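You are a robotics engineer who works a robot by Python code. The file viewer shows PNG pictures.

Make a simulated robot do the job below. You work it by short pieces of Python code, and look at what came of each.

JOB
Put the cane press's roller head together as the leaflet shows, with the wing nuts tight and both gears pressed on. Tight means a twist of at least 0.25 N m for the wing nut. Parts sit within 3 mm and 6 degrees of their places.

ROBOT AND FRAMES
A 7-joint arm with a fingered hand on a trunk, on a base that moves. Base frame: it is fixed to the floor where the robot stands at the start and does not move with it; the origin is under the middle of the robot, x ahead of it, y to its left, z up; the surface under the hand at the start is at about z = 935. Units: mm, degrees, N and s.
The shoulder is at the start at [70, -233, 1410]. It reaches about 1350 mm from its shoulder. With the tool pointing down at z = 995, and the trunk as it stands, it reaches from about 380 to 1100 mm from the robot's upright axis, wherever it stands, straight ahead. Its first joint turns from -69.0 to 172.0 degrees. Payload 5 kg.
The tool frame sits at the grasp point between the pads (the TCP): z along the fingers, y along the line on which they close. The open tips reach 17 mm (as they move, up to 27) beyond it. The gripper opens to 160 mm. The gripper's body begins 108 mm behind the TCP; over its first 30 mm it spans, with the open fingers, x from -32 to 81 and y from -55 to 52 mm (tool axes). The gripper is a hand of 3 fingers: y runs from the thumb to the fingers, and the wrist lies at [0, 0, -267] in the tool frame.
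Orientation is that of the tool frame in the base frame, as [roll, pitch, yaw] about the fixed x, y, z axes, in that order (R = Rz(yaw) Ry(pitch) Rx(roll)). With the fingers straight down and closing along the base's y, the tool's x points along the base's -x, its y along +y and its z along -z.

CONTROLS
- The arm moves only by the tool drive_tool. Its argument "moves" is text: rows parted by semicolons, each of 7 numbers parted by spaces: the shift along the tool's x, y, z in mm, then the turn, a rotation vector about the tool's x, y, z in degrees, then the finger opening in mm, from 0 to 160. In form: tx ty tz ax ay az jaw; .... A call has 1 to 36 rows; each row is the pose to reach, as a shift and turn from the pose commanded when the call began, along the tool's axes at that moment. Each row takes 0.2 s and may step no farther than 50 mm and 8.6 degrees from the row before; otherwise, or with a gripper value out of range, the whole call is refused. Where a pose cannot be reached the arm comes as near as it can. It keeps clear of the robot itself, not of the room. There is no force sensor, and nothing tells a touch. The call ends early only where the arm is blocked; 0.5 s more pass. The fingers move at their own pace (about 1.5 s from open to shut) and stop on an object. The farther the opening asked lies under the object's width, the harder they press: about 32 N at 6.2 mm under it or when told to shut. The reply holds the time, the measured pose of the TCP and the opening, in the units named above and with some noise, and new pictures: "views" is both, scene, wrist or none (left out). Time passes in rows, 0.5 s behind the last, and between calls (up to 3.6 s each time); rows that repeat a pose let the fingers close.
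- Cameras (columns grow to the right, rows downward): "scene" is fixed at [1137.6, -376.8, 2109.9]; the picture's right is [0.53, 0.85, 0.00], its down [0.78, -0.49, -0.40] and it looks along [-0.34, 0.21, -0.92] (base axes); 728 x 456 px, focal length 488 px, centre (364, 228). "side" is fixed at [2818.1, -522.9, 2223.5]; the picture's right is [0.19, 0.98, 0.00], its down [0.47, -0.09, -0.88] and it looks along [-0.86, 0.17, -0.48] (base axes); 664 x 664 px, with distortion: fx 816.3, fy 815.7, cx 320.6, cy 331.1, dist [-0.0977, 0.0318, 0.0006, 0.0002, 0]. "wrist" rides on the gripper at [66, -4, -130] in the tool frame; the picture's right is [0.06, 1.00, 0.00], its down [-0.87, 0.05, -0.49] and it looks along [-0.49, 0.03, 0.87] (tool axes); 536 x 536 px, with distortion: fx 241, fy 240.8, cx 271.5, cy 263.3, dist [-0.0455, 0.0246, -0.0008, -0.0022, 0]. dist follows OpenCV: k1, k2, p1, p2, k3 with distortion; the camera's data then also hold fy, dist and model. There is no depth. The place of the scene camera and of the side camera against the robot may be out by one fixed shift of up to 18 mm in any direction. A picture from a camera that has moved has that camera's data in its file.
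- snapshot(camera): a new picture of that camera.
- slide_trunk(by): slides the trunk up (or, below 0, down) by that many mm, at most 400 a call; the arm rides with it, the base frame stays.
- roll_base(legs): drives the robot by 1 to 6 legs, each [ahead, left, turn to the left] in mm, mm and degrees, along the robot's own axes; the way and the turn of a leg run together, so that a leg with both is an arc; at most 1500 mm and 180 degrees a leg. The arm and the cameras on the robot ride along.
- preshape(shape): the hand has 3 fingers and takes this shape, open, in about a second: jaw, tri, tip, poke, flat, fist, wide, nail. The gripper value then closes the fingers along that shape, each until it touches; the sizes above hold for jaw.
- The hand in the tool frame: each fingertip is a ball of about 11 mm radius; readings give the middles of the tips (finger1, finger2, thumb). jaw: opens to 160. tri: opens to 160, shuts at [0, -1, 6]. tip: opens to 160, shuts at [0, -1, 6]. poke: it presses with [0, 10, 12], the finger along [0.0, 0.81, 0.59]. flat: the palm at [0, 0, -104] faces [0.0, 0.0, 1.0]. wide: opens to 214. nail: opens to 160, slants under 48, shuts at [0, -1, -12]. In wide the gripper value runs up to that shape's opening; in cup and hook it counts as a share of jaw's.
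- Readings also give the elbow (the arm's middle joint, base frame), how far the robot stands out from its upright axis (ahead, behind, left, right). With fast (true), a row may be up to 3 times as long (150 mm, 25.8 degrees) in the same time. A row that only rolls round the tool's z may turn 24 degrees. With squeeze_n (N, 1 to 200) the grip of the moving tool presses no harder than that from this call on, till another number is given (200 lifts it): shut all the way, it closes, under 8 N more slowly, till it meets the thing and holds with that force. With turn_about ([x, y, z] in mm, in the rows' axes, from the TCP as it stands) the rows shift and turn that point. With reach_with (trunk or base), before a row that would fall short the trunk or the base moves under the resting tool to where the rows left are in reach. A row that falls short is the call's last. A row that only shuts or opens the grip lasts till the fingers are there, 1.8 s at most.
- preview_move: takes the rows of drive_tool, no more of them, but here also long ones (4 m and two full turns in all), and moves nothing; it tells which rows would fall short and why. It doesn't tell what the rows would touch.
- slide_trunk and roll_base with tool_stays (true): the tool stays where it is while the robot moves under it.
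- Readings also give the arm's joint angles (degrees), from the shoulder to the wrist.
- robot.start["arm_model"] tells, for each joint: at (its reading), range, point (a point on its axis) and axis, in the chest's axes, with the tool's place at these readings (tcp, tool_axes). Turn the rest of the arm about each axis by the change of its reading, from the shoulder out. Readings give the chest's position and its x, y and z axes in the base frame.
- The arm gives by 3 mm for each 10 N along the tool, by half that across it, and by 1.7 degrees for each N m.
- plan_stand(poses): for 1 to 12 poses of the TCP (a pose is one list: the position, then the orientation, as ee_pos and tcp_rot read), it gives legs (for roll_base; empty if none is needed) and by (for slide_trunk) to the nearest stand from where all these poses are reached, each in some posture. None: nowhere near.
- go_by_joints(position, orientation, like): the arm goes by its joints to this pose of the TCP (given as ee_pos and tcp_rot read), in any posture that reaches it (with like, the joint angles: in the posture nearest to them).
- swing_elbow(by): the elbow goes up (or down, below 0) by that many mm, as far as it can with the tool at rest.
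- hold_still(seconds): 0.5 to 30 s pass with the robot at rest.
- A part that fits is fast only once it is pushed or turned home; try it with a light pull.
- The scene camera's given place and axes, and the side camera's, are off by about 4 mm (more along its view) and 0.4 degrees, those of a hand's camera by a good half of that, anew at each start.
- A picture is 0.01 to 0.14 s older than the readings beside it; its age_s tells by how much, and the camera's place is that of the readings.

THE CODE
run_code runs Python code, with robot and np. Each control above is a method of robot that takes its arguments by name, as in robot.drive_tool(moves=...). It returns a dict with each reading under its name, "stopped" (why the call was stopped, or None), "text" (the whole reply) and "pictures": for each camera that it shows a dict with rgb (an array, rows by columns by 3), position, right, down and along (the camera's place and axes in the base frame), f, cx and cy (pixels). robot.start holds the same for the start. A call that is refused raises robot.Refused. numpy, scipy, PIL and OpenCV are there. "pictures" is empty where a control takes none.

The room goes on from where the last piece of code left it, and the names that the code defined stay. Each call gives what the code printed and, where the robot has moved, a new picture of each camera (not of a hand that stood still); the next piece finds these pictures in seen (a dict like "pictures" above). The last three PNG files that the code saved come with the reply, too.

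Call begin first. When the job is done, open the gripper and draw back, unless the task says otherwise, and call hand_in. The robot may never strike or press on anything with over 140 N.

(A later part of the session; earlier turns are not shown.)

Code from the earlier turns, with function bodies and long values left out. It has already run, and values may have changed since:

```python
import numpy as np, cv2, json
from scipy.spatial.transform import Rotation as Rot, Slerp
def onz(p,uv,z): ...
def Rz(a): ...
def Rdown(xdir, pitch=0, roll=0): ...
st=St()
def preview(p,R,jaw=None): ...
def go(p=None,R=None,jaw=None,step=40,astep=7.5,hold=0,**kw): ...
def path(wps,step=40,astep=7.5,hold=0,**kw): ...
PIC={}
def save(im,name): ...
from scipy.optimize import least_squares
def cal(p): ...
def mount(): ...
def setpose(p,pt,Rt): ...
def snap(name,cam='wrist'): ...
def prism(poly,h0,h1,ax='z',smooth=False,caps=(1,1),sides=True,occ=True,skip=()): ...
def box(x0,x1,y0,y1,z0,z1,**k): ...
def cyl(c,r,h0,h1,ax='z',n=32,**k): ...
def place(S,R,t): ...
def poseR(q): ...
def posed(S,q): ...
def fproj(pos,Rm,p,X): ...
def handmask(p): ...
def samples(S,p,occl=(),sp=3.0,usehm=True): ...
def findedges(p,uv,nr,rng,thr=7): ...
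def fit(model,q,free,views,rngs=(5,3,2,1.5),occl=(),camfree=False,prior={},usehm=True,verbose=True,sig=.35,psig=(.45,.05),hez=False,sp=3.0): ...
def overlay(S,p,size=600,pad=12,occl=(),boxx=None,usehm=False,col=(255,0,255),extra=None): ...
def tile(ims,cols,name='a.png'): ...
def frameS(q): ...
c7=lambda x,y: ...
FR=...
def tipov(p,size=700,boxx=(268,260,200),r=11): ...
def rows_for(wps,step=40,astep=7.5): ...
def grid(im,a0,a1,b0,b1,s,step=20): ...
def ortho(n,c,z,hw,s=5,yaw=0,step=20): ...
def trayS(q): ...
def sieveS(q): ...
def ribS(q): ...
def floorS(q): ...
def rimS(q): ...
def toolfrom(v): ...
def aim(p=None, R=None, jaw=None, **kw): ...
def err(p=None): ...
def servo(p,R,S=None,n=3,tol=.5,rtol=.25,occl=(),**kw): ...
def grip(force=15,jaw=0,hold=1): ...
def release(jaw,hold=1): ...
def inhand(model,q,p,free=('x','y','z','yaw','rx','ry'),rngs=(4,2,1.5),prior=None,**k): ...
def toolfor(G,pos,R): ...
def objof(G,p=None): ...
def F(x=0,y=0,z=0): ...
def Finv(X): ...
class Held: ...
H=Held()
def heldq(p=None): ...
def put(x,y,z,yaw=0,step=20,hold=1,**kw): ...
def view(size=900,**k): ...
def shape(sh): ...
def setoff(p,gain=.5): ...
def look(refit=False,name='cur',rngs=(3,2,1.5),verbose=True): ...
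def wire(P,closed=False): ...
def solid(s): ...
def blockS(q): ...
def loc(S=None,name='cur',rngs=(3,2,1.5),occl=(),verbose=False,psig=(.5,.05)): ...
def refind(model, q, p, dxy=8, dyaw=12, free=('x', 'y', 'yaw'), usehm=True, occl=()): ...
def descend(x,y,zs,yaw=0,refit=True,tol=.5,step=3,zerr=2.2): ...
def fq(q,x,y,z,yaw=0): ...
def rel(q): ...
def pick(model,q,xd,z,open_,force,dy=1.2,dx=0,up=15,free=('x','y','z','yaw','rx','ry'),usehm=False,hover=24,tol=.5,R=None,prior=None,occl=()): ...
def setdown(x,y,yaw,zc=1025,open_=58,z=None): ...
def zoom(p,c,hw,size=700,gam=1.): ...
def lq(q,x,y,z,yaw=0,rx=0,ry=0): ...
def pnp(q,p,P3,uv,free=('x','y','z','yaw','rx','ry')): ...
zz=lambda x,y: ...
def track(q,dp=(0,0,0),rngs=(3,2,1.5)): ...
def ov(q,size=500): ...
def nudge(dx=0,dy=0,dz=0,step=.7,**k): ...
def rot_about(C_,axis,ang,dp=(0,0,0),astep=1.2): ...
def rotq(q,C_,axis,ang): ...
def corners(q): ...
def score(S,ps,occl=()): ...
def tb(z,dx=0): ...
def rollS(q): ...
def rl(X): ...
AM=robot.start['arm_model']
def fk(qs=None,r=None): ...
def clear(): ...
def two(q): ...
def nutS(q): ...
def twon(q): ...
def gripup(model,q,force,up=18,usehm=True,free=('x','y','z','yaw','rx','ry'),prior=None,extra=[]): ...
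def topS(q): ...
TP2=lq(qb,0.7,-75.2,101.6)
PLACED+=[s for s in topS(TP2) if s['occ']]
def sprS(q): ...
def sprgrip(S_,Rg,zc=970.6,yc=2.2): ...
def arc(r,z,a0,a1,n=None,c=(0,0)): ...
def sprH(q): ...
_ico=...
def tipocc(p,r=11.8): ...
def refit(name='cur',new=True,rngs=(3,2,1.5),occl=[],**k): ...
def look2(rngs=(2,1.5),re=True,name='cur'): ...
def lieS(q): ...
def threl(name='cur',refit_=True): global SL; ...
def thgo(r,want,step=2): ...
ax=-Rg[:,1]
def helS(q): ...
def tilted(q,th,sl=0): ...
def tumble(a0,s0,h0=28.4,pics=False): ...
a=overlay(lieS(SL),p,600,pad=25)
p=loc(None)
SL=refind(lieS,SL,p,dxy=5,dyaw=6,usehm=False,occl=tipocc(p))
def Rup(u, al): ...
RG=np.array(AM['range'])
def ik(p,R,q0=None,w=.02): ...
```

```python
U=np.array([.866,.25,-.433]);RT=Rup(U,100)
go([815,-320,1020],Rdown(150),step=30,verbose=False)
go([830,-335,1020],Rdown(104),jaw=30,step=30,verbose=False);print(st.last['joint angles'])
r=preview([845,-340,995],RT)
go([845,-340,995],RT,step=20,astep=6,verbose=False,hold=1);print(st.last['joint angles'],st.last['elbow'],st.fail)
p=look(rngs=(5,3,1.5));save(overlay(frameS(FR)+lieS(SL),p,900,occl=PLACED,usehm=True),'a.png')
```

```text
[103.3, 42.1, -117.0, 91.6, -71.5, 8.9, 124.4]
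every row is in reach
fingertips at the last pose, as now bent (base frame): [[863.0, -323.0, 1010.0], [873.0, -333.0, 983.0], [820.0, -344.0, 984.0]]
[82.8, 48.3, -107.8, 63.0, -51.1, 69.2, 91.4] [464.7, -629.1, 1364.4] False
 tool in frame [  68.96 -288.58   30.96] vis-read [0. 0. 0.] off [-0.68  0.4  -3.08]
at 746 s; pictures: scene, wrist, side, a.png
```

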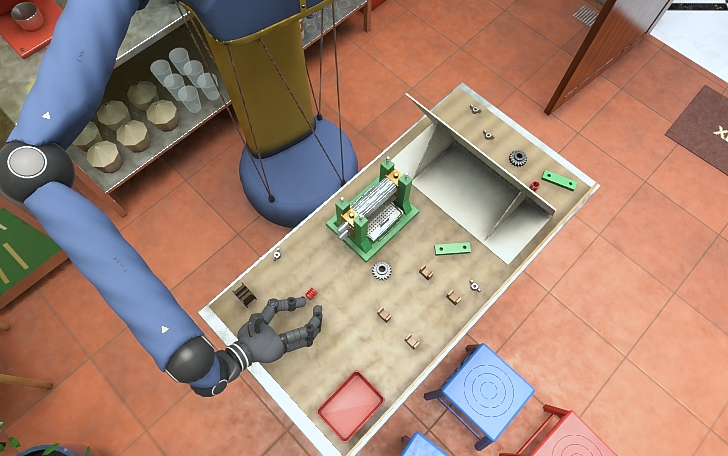

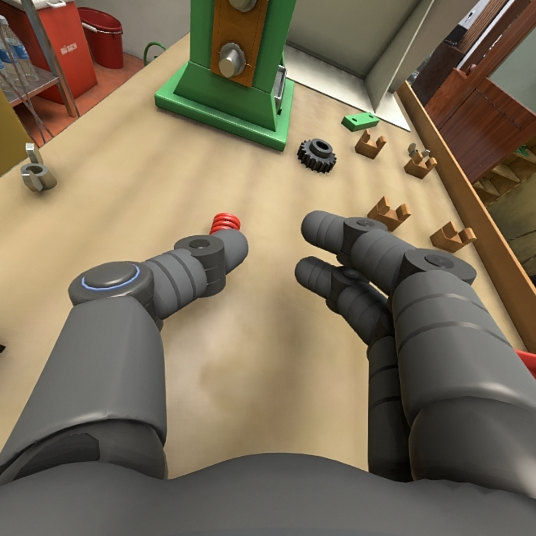

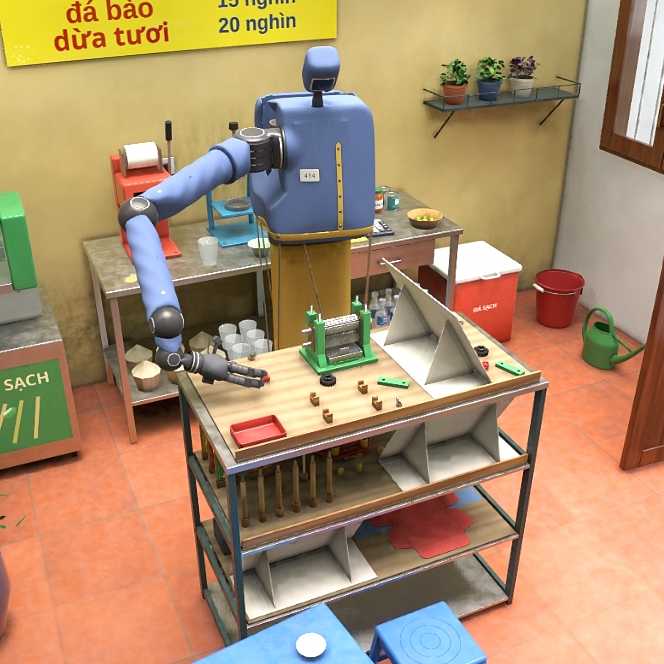

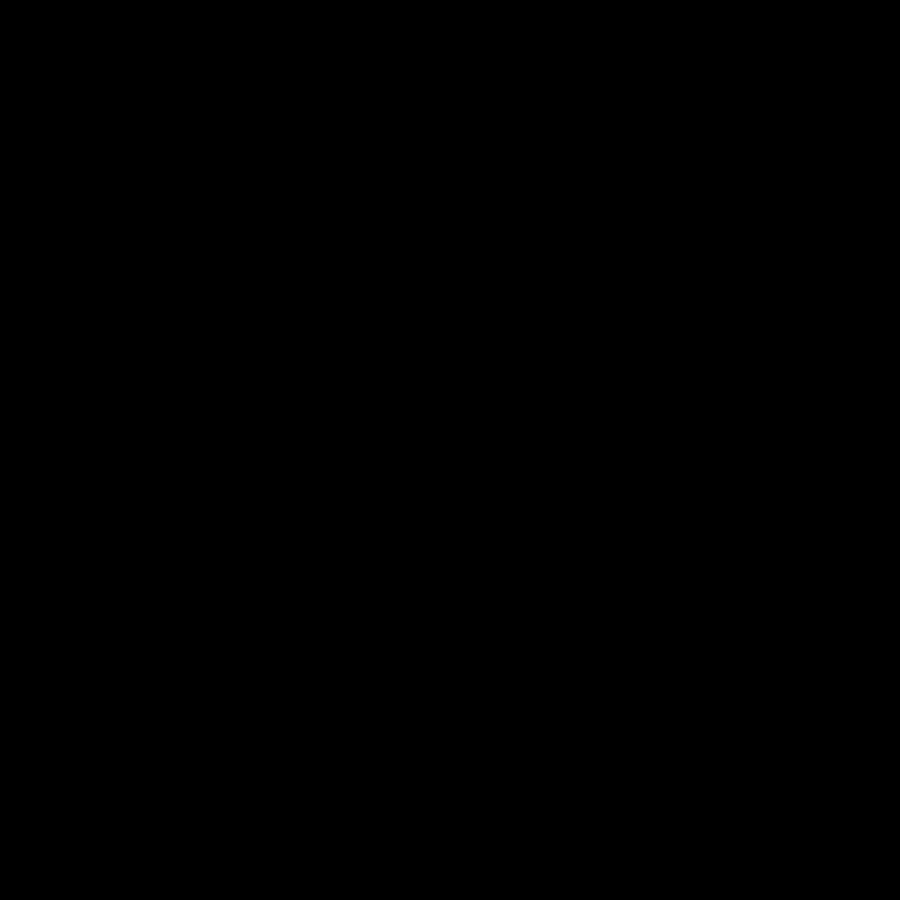

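```python
def handocc(p):
    pt,Rt=p['tool'];S=tipocc(p)
    for t in p['tips']:
        s_=np.sign(t[1]);a=t+[0,s_*22,-23];b=np.array([t[0],s_*(abs(t[1])*.45+66),-55.]);c=np.array([t[0],s_*35,-115.])
        for u,v,r1,r2 in((a,b,16,21),(b,c,21,24)): S.append(dict(V=np.vstack([u+r1*_ico,v+r2*_ico])@Rt.T+pt,E=[],smooth=False,n=0,occ=True))
    return S
def look3(name='cur',rngs=(3,2,1.5),extra=[],psig=(.6,.05),occl=[]):
    p=snap(name);rd=p['tool'][0].copy();oc=(H.model(heldq(p)) if H.model else [])+PLACED+handocc(p)+occl
    fit(lambda q:frameS(FR)+extra,{},[],[p],rngs=rngs,camfree=True,occl=oc,verbose=False,psig=psig,sp=3,usehm=False);setpose(p,*toolfrom(fit.views[0]))
    PIC['cur']=p;setoff(p);pt,Rt=p['tool'];look3.d=pt-rd;return p
p=look3(name='W0',rngs=(5,3,1.5));print(p['tool'][0],look3.d,st.off)
a=overlay(frameS(FR)+lieS(SL),p,900,occl=PLACED+handocc(p))
tile([a,zoom(p,(317,155),35,900,.7)],2)
```

```text
[ 843.67 -338.91  992.09] [-0.58  0.84  0.17] [-1.33  1.09 -2.91]
at 746 s; pictures: a.png
```

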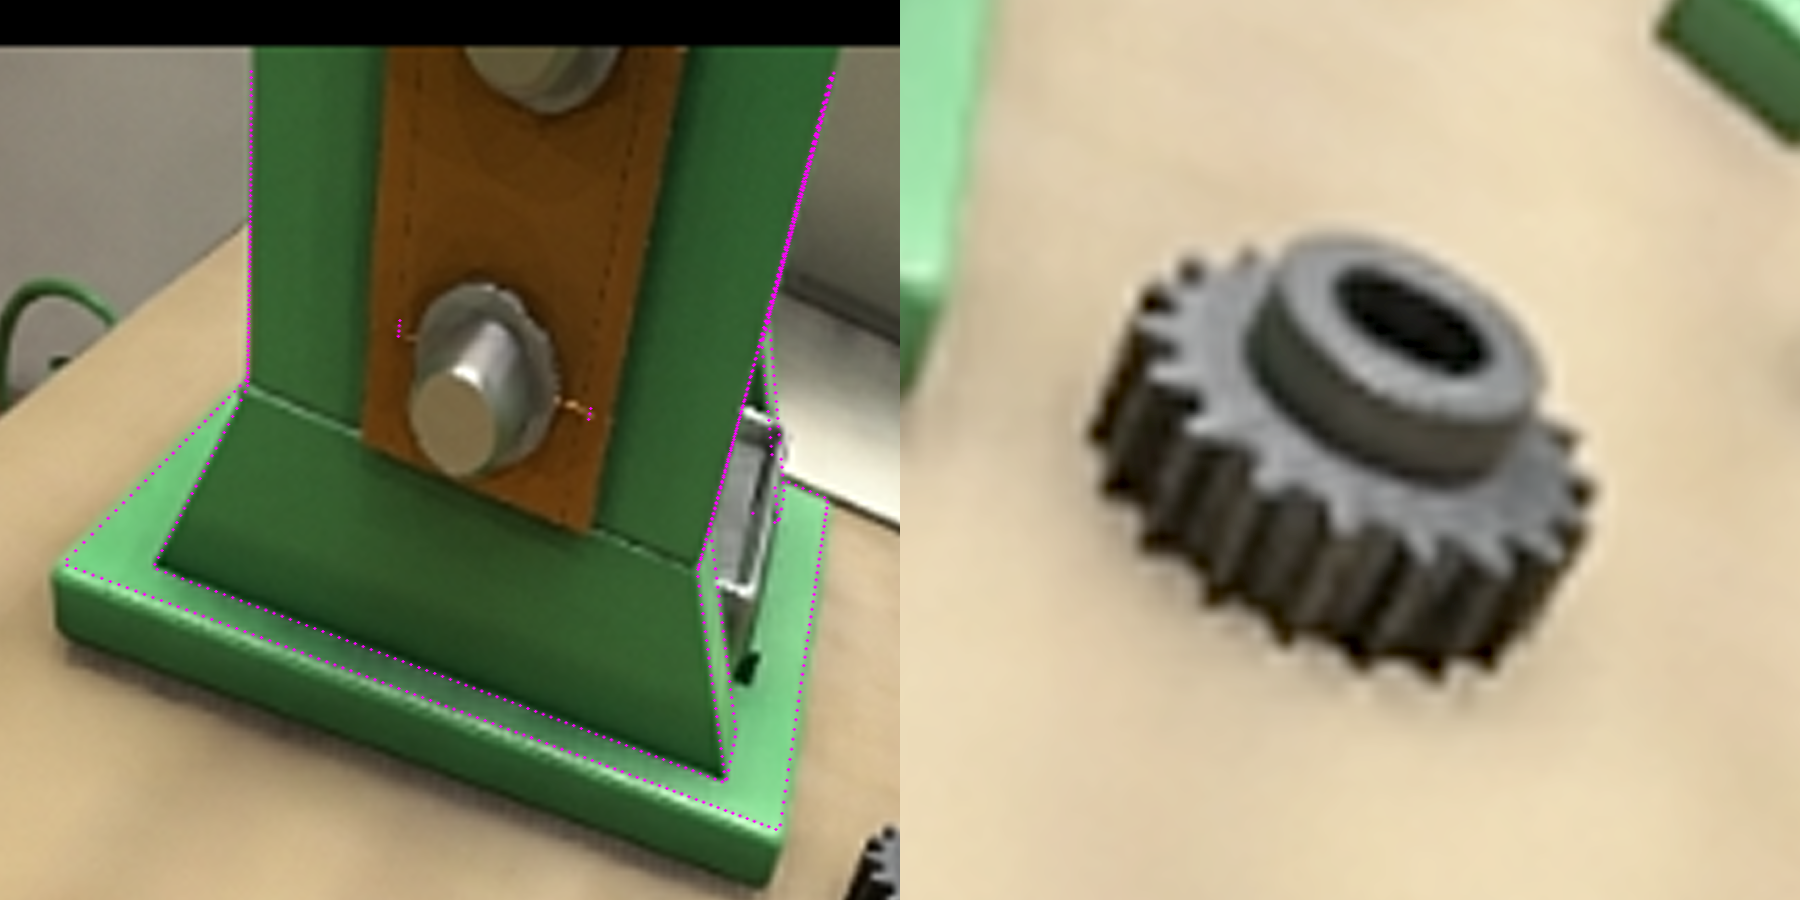

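```python
Rg=Rdown(104.2,0,-2)
go([830,-335,1020],Rg,step=20,astep=6,verbose=False)
def sprel(name='cur'):
    global SL
    p=loc(None,name);SL=fit(lieS,SL,['x','y','yaw'],[p],rngs=(3,2,1.5),sp=.6,occl=tipocc(p),usehm=False,verbose=False,prior=dict(yaw=2))
    pt,Rt=p['tool'];r=Rt.T@(np.array([SL['x'],SL['y'],SL['z']])-pt);print('spring in tool',r,'yaw',SL['yaw'],st.last['opening'],st.last['fingertips']);return r
def togo(r,want,step=3): go(st.p+st.R@(r-np.array(want)),step=step,verbose=False,hold=1)
aim([SL['x'],SL['y'],995],Rg,verbose=False,hold=1,step=15)
r=sprel();togo(r,(0,-.5,18),6);r=sprel();togo(r,(0,-.5,9));r=sprel();togo(r,(0,-.5,5.3));r=sprel()
save(overlay(lieS(SL),'cur',900,pad=40),'a.png')
```

```text
spring in tool [ 2.87 -1.73 37.88] yaw 14.903575771310534 29.0 [[15.0, 26.4, 5.9], [-14.9, 25.4, 6.8], [0.1, -27.8, 4.6]]
spring in tool [ 0.48 -0.66 18.48] yaw 14.922524174853445 29.0 [[15.0, 26.4, 5.9], [-14.9, 25.4, 6.8], [0.1, -27.8, 4.6]]
spring in tool [ 0.02 -0.43  7.93] yaw 15.252429003857918 29.0 [[15.0, 26.4, 5.9], [-14.9, 25.4, 6.8], [0.1, -27.8, 4.6]]
spring in tool [ 0.34 -0.66  6.31] yaw 15.148956505612812 29.2 [[15.0, 26.4, 5.9], [-14.9, 25.4, 6.8], [0.1, -27.8, 4.6]]
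at 753 s; pictures: scene, wrist, side, a.png
```

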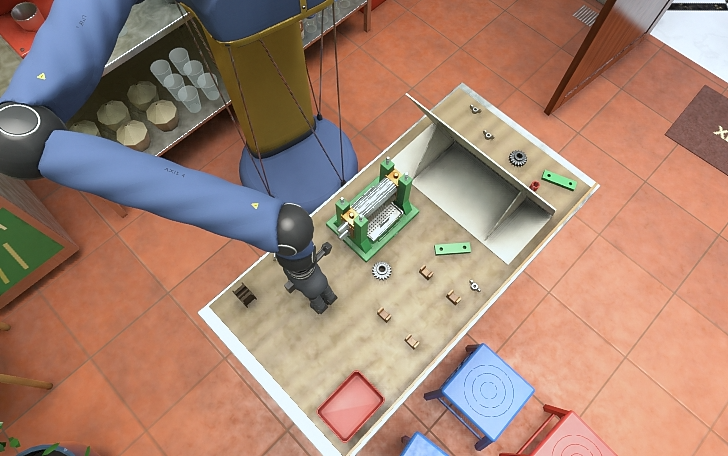

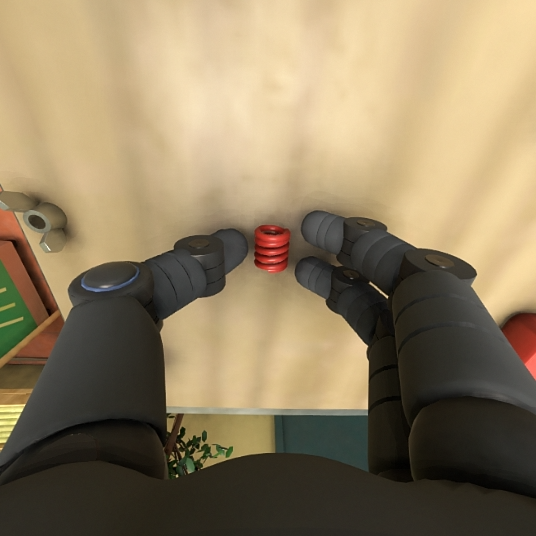

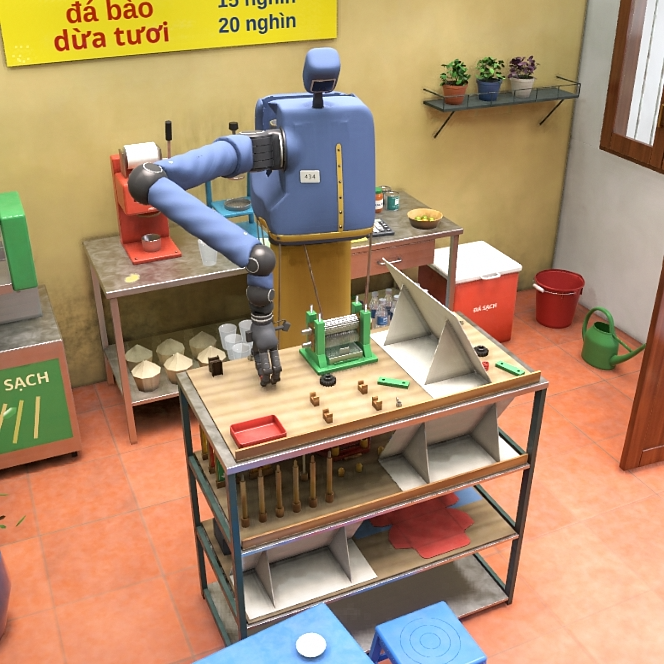

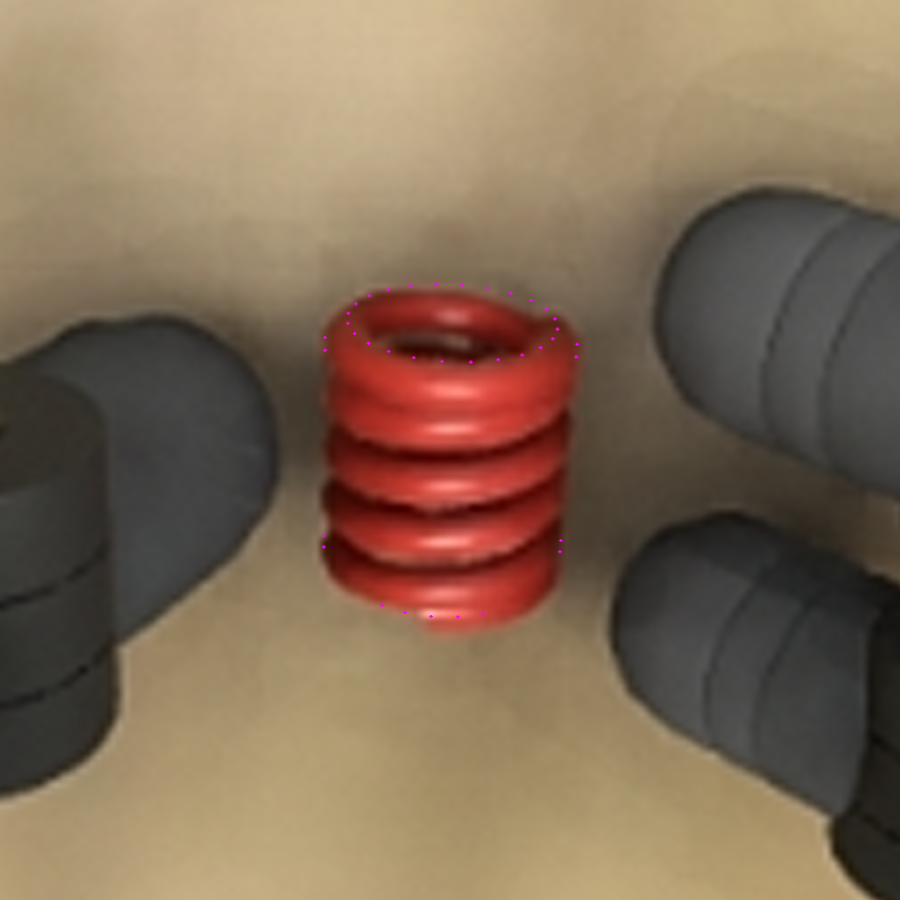

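```python
go(st.p+st.R@np.array([-.3,0,.8]),step=1,verbose=False,hold=1);r=sprel()
a=zoom('cur',(272,248),50,600)
grip(5);p=loc(None);b=zoom('cur',(272,248),50,600)
go(st.p+[0,0,5],step=1.5,verbose=False);go(st.p+[0,0,8],step=4,verbose=False,hold=1);p=loc(None);print(st.last['opening'],st.last['fingertips'])
tile([a,b,zoom('cur',(272,248),50,600)],3)
```

```text
spring in tool [ 0.78 -1.47  4.71] yaw 15.336200277870256 29.3 [[15.0, 26.4, 5.9], [-14.9, 25.4, 6.8], [0.1, -27.8, 4.6]]
grip: open 17.0 tips [ 14.4  18.8   5.6 -14.3  18.    6.9   0.1 -21.4   5.2] pos err [ 1.95 -0.3  -3.4 ]
17.3 [[14.4, 18.8, 5.6], [-14.3, 18.0, 6.9], [0.1, -21.4, 5.2]]
at 757 s; pictures: scene, wrist, side, a.png
```

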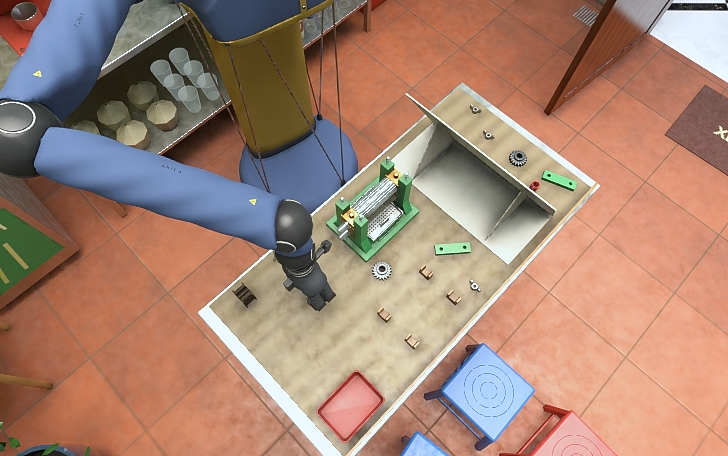

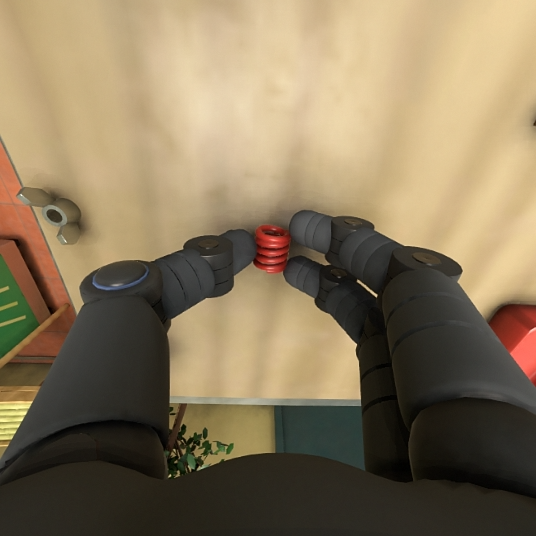

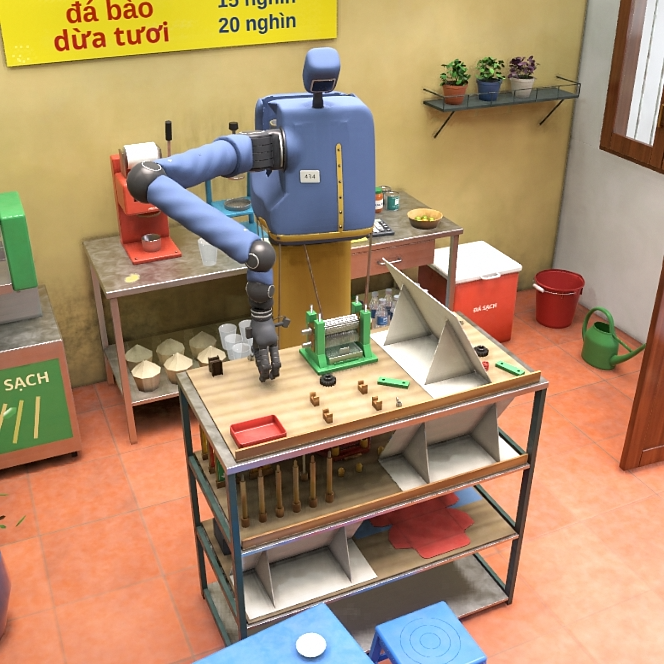

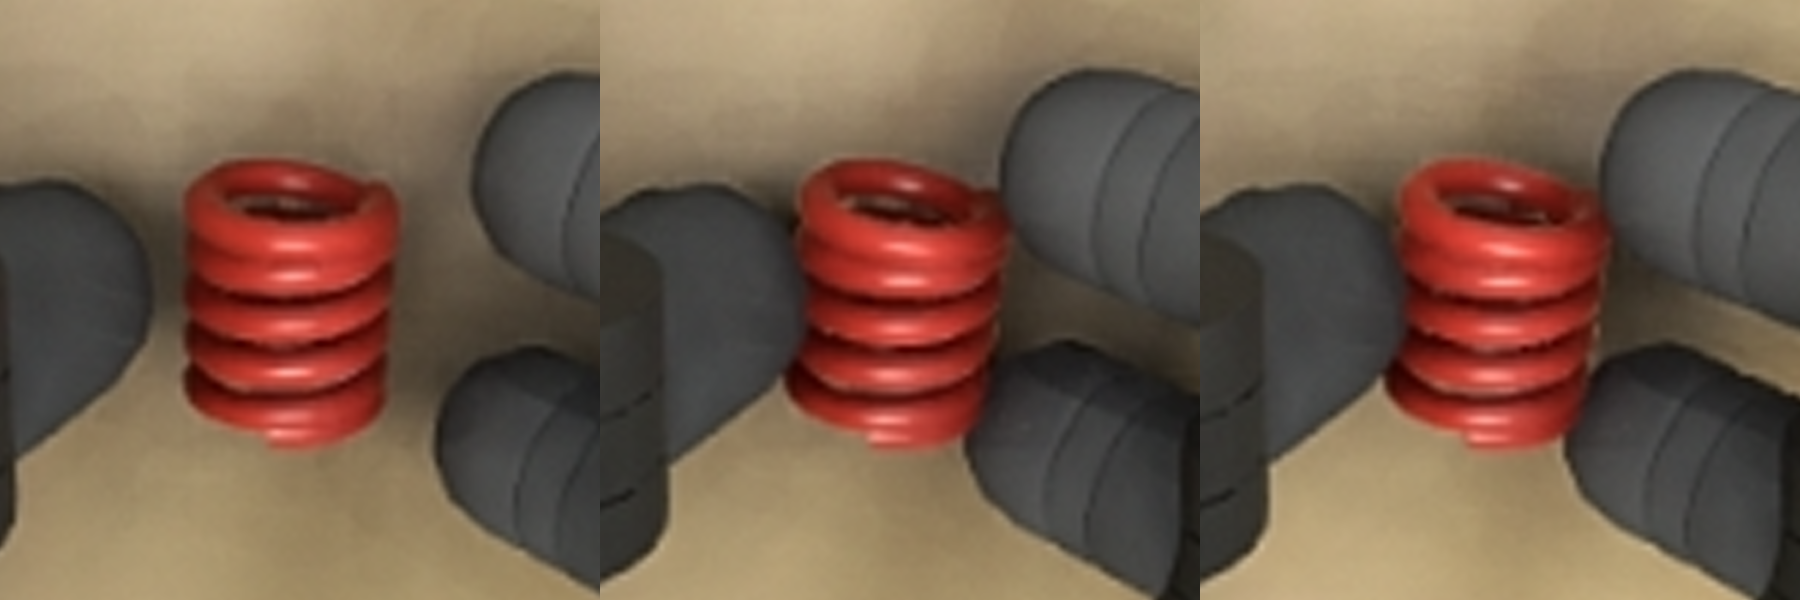

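```python
def chk(lo):
    if st.last['opening']<lo: raise Exception('grip lost: opening %.1f'%st.last['opening'])
    if st.fail: raise Exception('move fell short')
U=np.array([.866,.26,-.427]);RT=Rup(U,100)
go([830,-325,995],step=12,verbose=False);chk(12)
go([845,-330,988],RT,step=20,astep=6,verbose=False,hold=1);chk(12)
p=look3();print(p['tool'][0],look3.d,st.last['fingertips']);ims=[zoom(p,(272,248),60,600)]
for z in (975,970,967.8):
    aim([845,-330,z],RT,step=3,verbose=False,hold=1);chk(12);p=look3();pt,Rt=p['tool'];print(pt,look3.d,'tip z',(p['tips']@Rt.T+pt)[:,2]-947,st.last['opening'])
ims.append(zoom(p,(272,248),60,600))
if abs(pt[2]-967.8)<1.5 and st.last['opening']>15:
    release(30,hold=2);p=look3();ims.append(zoom(p,(272,248),60,600))
tile(ims,3)
```

```text
[ 844.21 -330.85  986.17] [-1.44  0.98  0.12] [[14.4, 18.8, 5.6], [-14.3, 18.0, 6.9], [0.1, -21.4, 5.2]]
[ 845.47 -329.36  973.67] [-0.54  1.22  0.44] tip z [41.7  16.03 18.98] 17.3
[ 844.65 -330.3   970.96] [-1.06  0.74  0.59] tip z [39.   13.33 16.27] 17.3
[ 845.13 -330.02  967.93] [-1.5   0.7   0.39] tip z [35.87 10.28 13.22] 17.3
release: open 29.0
at 765 s; pictures: scene, wrist, side, a.png
```

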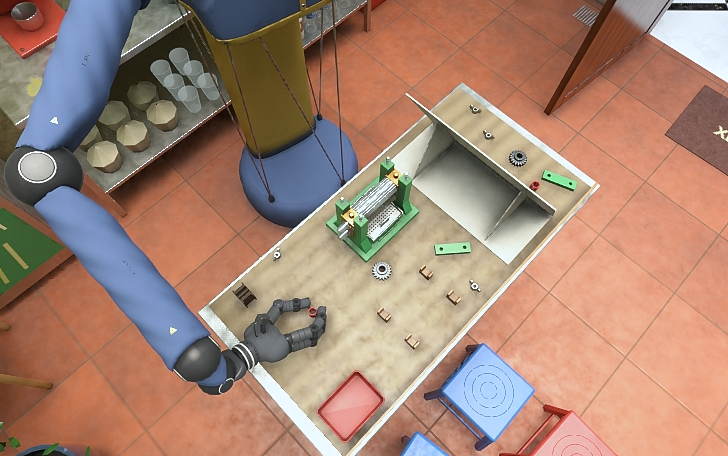

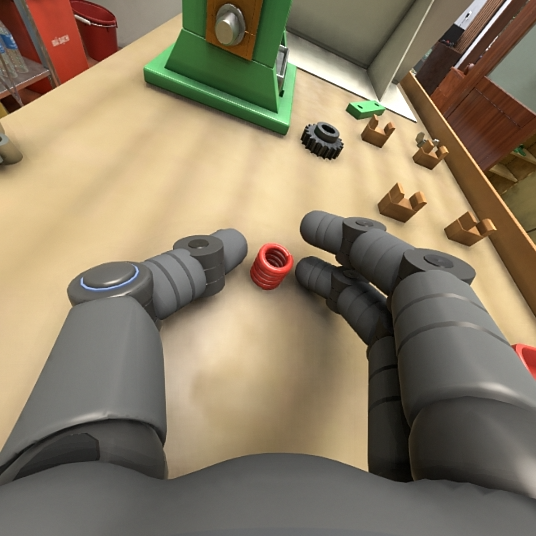

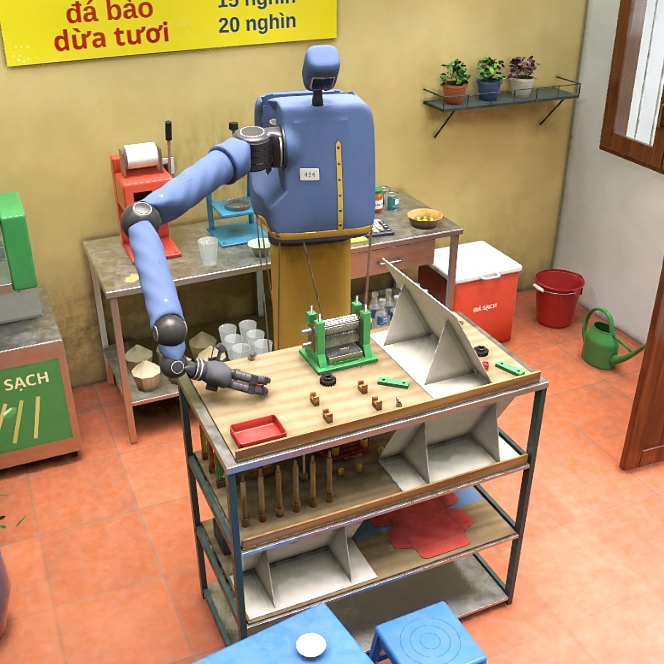

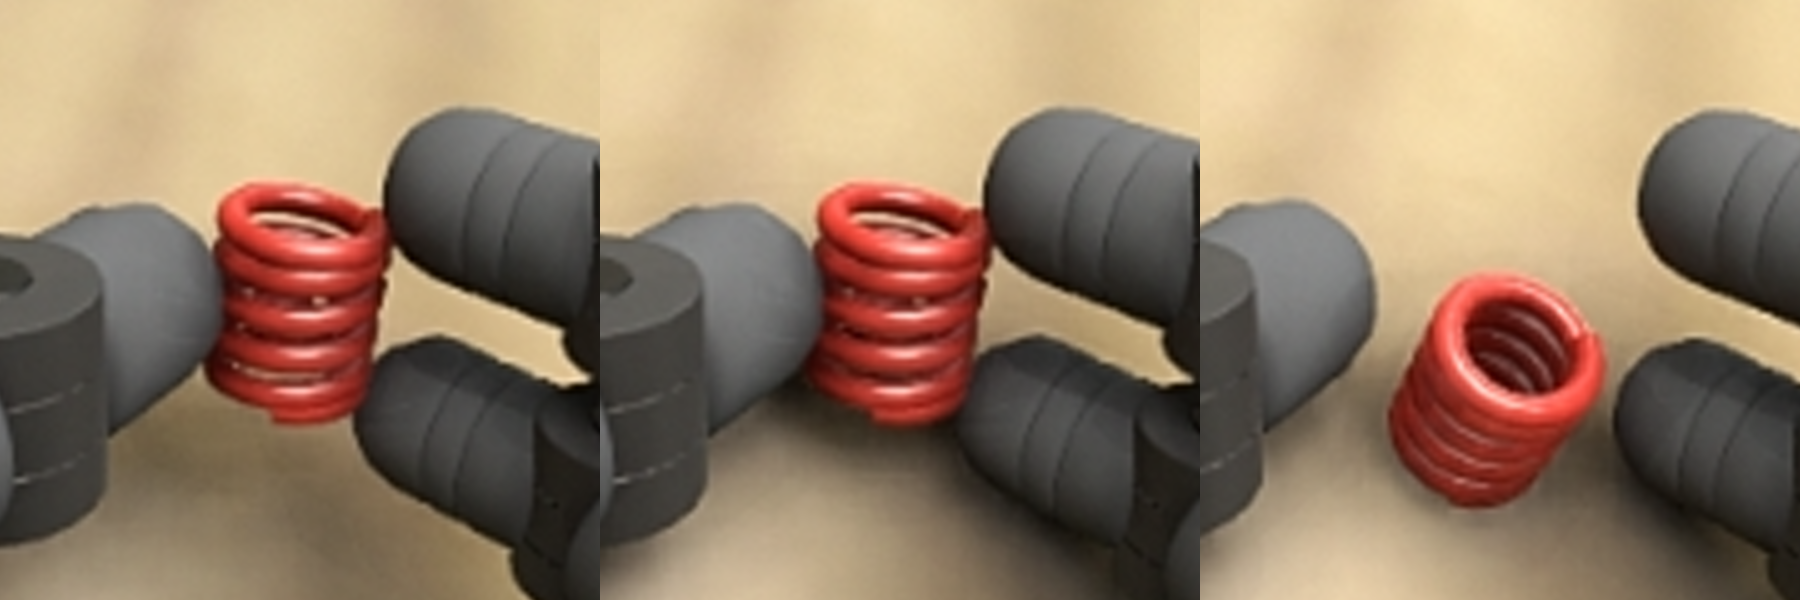

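```python
p=PIC['cur'];X=onz(p,(276,258),969);print(X)
S1=dict(x=X[0],y=X[1],z=947.,yaw=0,ro=10.5,ri=7.,h=24.)
S1=fit(sprS,S1,['x','y'],[p],rngs=(4,2,1.5),sp=1.,usehm=False);S1b=fit(sprS,S1,['x','y','h'],[p],rngs=(2,1.5),sp=1.,usehm=False);pA=p
go(st.p+[0,0,8],step=3,verbose=False);go(st.p+[0,0,50],jaw=36,step=12,verbose=False)
go([S1['x'],S1['y'],1030],Rdown(110),step=20,astep=6,verbose=False)
Rg=Rdown(192.6,0,-2)
go([S1['x'],S1['y'],1015],Rg,jaw=24,step=20,verbose=False,hold=1);pB=loc(None,'S6')
S1=fit(sprS,S1,['x','y','h'],[pA,pB],rngs=(3,2,1.5),sp=1.,usehm=False,camfree=True,psig=(.4,.04))
tile([overlay(sprS(S1),v,600,pad=10) for v in fit.views],2)
```

```text
[ 848.42 -333.82  969.  ]
n 131 med 0.33 x=848.13(0.06) y=-333.16(0.09) 
n 134 med 0.16 x=848.06(0.05) y=-334.03(0.21) h=25.22(0.28) 
n 221 med 0.33 x=848.05(0.31) y=-333.06(0.33) h=24.59(0.32)
at 773 s; pictures: scene, wrist, side, a.png
```

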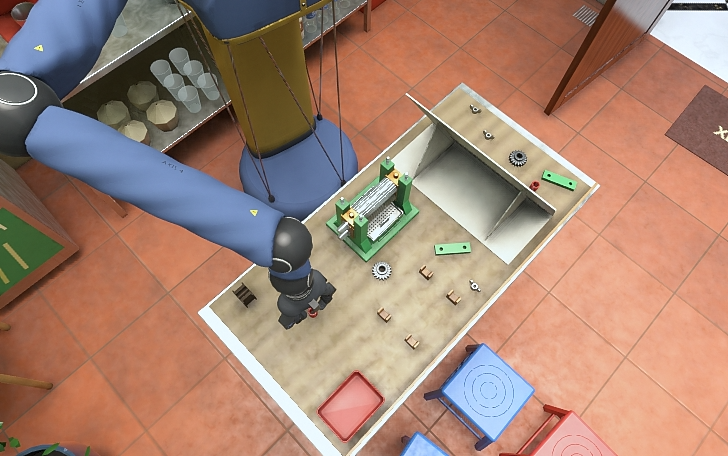

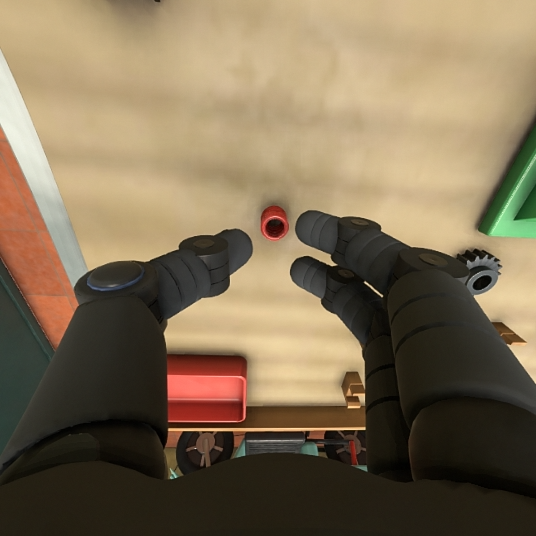

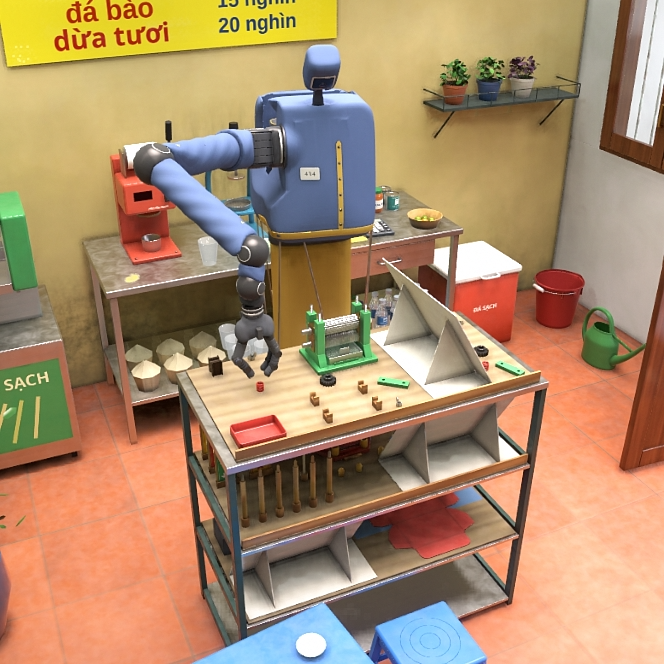

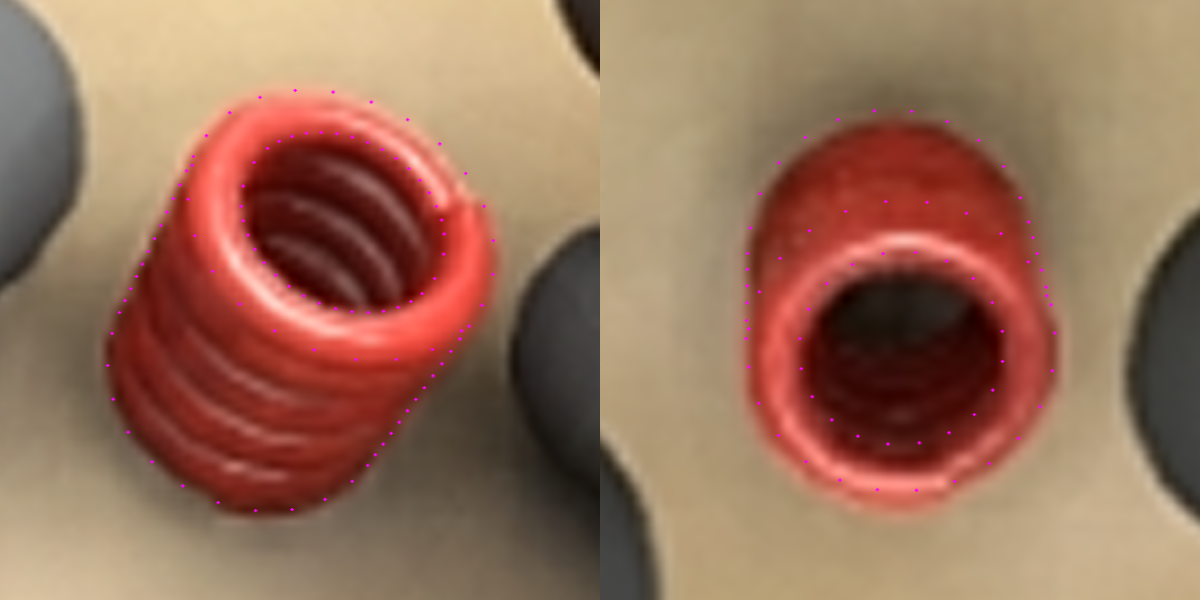

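```python
S1['h']=25.
def uprel(S_,zc,name='cur'):
    p=loc(None,name);S_.update(fit(sprS,S_,['x','y'],[p],rngs=(4,2,1.5),sp=.8,occl=tipocc(p),usehm=False,verbose=False))
    pt,Rt=p['tool'];r=Rt.T@(np.array([S_['x'],S_['y'],zc])-pt);print('grip point in tool',r,st.last['opening'],st.last['fingertips']);return r
def springpick(S_,xd,zc=966.5):
    r=uprel(S_,zc);togo(r,(0,2.2,24),8);r=uprel(S_,zc);togo(r,(0,2.2,10),4);r=uprel(S_,zc);togo(r,(0,2.2,5.3));r=uprel(S_,zc)
    for i in range(2):
        if abs(r[0])>.45 or abs(r[1]-2.2)>.7 or abs(r[2]-5.3)>.9: togo(r,(0,2.2,5.3));r=uprel(S_,zc)
    pt,Rt=PIC['cur']['tool'];ims=[zoom('cur',(275,243),40,600)]
    H.dims=dict(S_,yaw=xd,bot=1);H.model=sprH;H.usehm=False;H.free=('x','y','z','rx','ry');H.prior=dict(x=3,y=3,z=.7,rx=5,ry=5)
    H.G=(Rt.T@(np.array([S_['x'],S_['y'],947.])-pt),Rt.T@Rz(xd))
    grip(5);go(st.p+[0,0,5],step=1.5,verbose=False);go(st.p+[0,0,7],step=4,verbose=False,hold=1);chk(7)
    refit(verbose=False);ims.append(overlay(sprH(heldq()),'cur',600,boxx=(275,243,40),occl=tipocc(PIC['cur'])))
    for i in range(3):
        st.last=robot.hold_still(seconds=3);chk(7);refit(verbose=False)
    ims.append(overlay(sprH(heldq()),'cur',600,boxx=(275,243,40),occl=tipocc(PIC['cur'])));tile(ims,3)
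springpick(S1,192.6)
```

```text
grip point in tool [-0.61  1.54 45.53] 23.2 [[15.2, 22.2, 6.2], [-14.9, 23.1, 6.8], [0.6, -23.4, 4.9]]
grip point in tool [ 0.09  0.89 23.76] 23.2 [[15.2, 22.2, 6.2], [-14.9, 23.1, 6.8], [0.6, -23.4, 4.9]]
grip point in tool [ 0.72  2.55 10.89] 23.2 [[15.2, 22.2, 6.2], [-14.9, 23.1, 6.8], [0.6, -23.4, 4.9]]
grip point in tool [-1.02  1.73  5.43] 23.2 [[15.2, 22.2, 6.2], [-14.9, 23.1, 6.8], [0.6, -23.4, 4.9]]
grip point in tool [0.64 2.56 5.05] 23.2 [[15.2, 22.2, 6.2], [-14.9, 23.1, 6.8], [0.6, -23.4, 4.9]]
grip point in tool [0.04 2.13 5.07] 23.2 [[15.2, 22.2, 6.2], [-14.9, 23.1, 6.8], [0.6, -23.4, 4.9]]
grip: open 11.0 tips [ 15.3  17.    6.3 -14.9  15.6   7.3  -0.4 -16.9   4.8] pos err [ 1.23 -0.89 -3.01]
G [ 1.02  3.22 24.77] axis [-0.01  0.02 -1.  ] open 9.9 [[15.3, 17.0, 6.3], [-15.0, 15.8, 7.2], [-0.4, -16.9, 4.8]]
G [ 1.01  3.25 24.8 ] axis [-0.01  0.02 -1.  ] open 9.9 [[15.3, 17.0, 6.3], [-15.0, 15.8, 7.2], [-0.4, -16.9, 4.8]]
G [ 1.01  3.25 24.81] axis [-0.01  0.02 -1.  ] open 9.9 [[15.3, 17.0, 6.3], [-15.0, 15.8, 7.2], [-0.4, -16.9, 4.8]]
G [ 0.98  3.25 24.88] axis [-0.01  0.02 -1.  ] open 9.9 [[15.3, 17.0, 6.3], [-15.0, 15.8, 7.2], [-0.4, -16.9, 4.8]]
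at 789 s; pictures: scene, wrist, side, a.png
```

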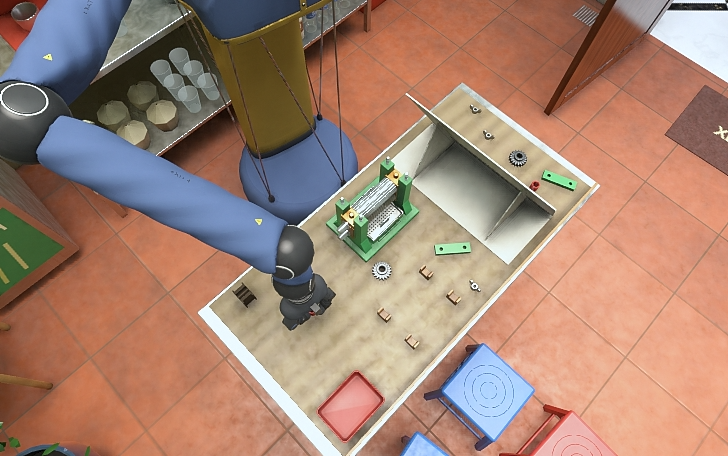

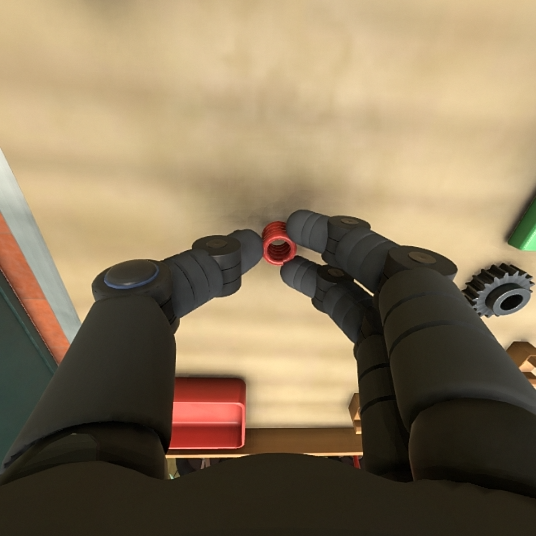

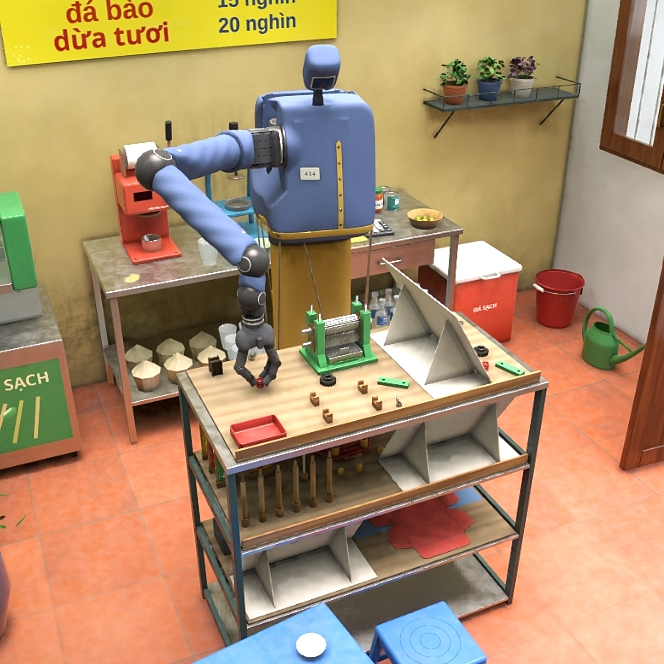

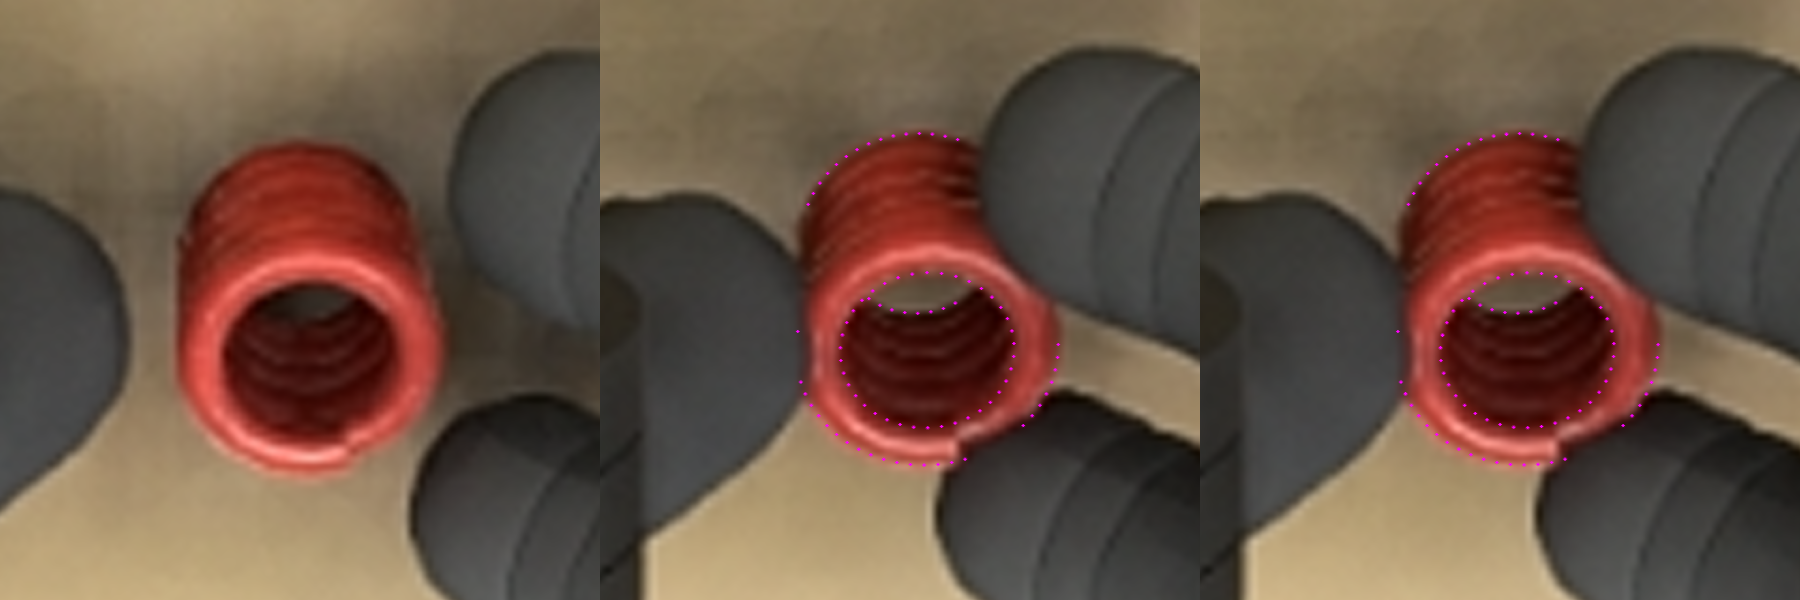

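```python
go([st.p[0]-20,st.p[1]+40,1050],step=15,verbose=False);chk(7)
go([790,-260,1170],step=15,verbose=False);chk(7)
put(0.4,-75.15,182,180,step=18);chk(7);look2((3,2,1.5))
put(0.4,-75.15,160,180,step=10);chk(7);look2()
put(0.4,-75.15,146,180,step=6);chk(7);look2()
put(0.4,-75.15,140,180,step=3);chk(7);look2()
p=PIC['cur']
save(overlay(frameS(FR)+sprH(heldq())+topS(TP2),p,900,boxx=(272,240,70),occl=tipocc(p)),'a.png')
```

```text
part [ -1.36 -76.92 183.05] yaw 179.9 tilt [0.33 1.62] | G [ 1.26  2.56 24.57] off [-1.57 -1.34 -1.98] open 10.7 tipz [201.52 200.9  202.37]
 part [ -0.18 -75.46 159.77] yaw 179.9 tilt [ 0.23 -0.45] | G [ 1.38  2.76 24.12] off [-1.97 -1.82 -2.66] open 10.7 tipz [178.12 177.58 178.07]
 part [  0.86 -75.47 146.69] yaw 179.9 tilt [-0.37 -0.11] | G [ 1.49  2.62 23.42] off [-1.39 -2.05 -2.68] open 10.7 tipz [164.24 163.82 164.39]
 part [  0.34 -75.75 139.34] yaw 179.9 tilt [-0.85  0.57] | G [ 1.25  2.44 23.21] off [-1.69 -2.4  -3.53] open 10.7 tipz [156.7  156.09 156.93]
at 798 s; pictures: scene, wrist, side, a.png
```

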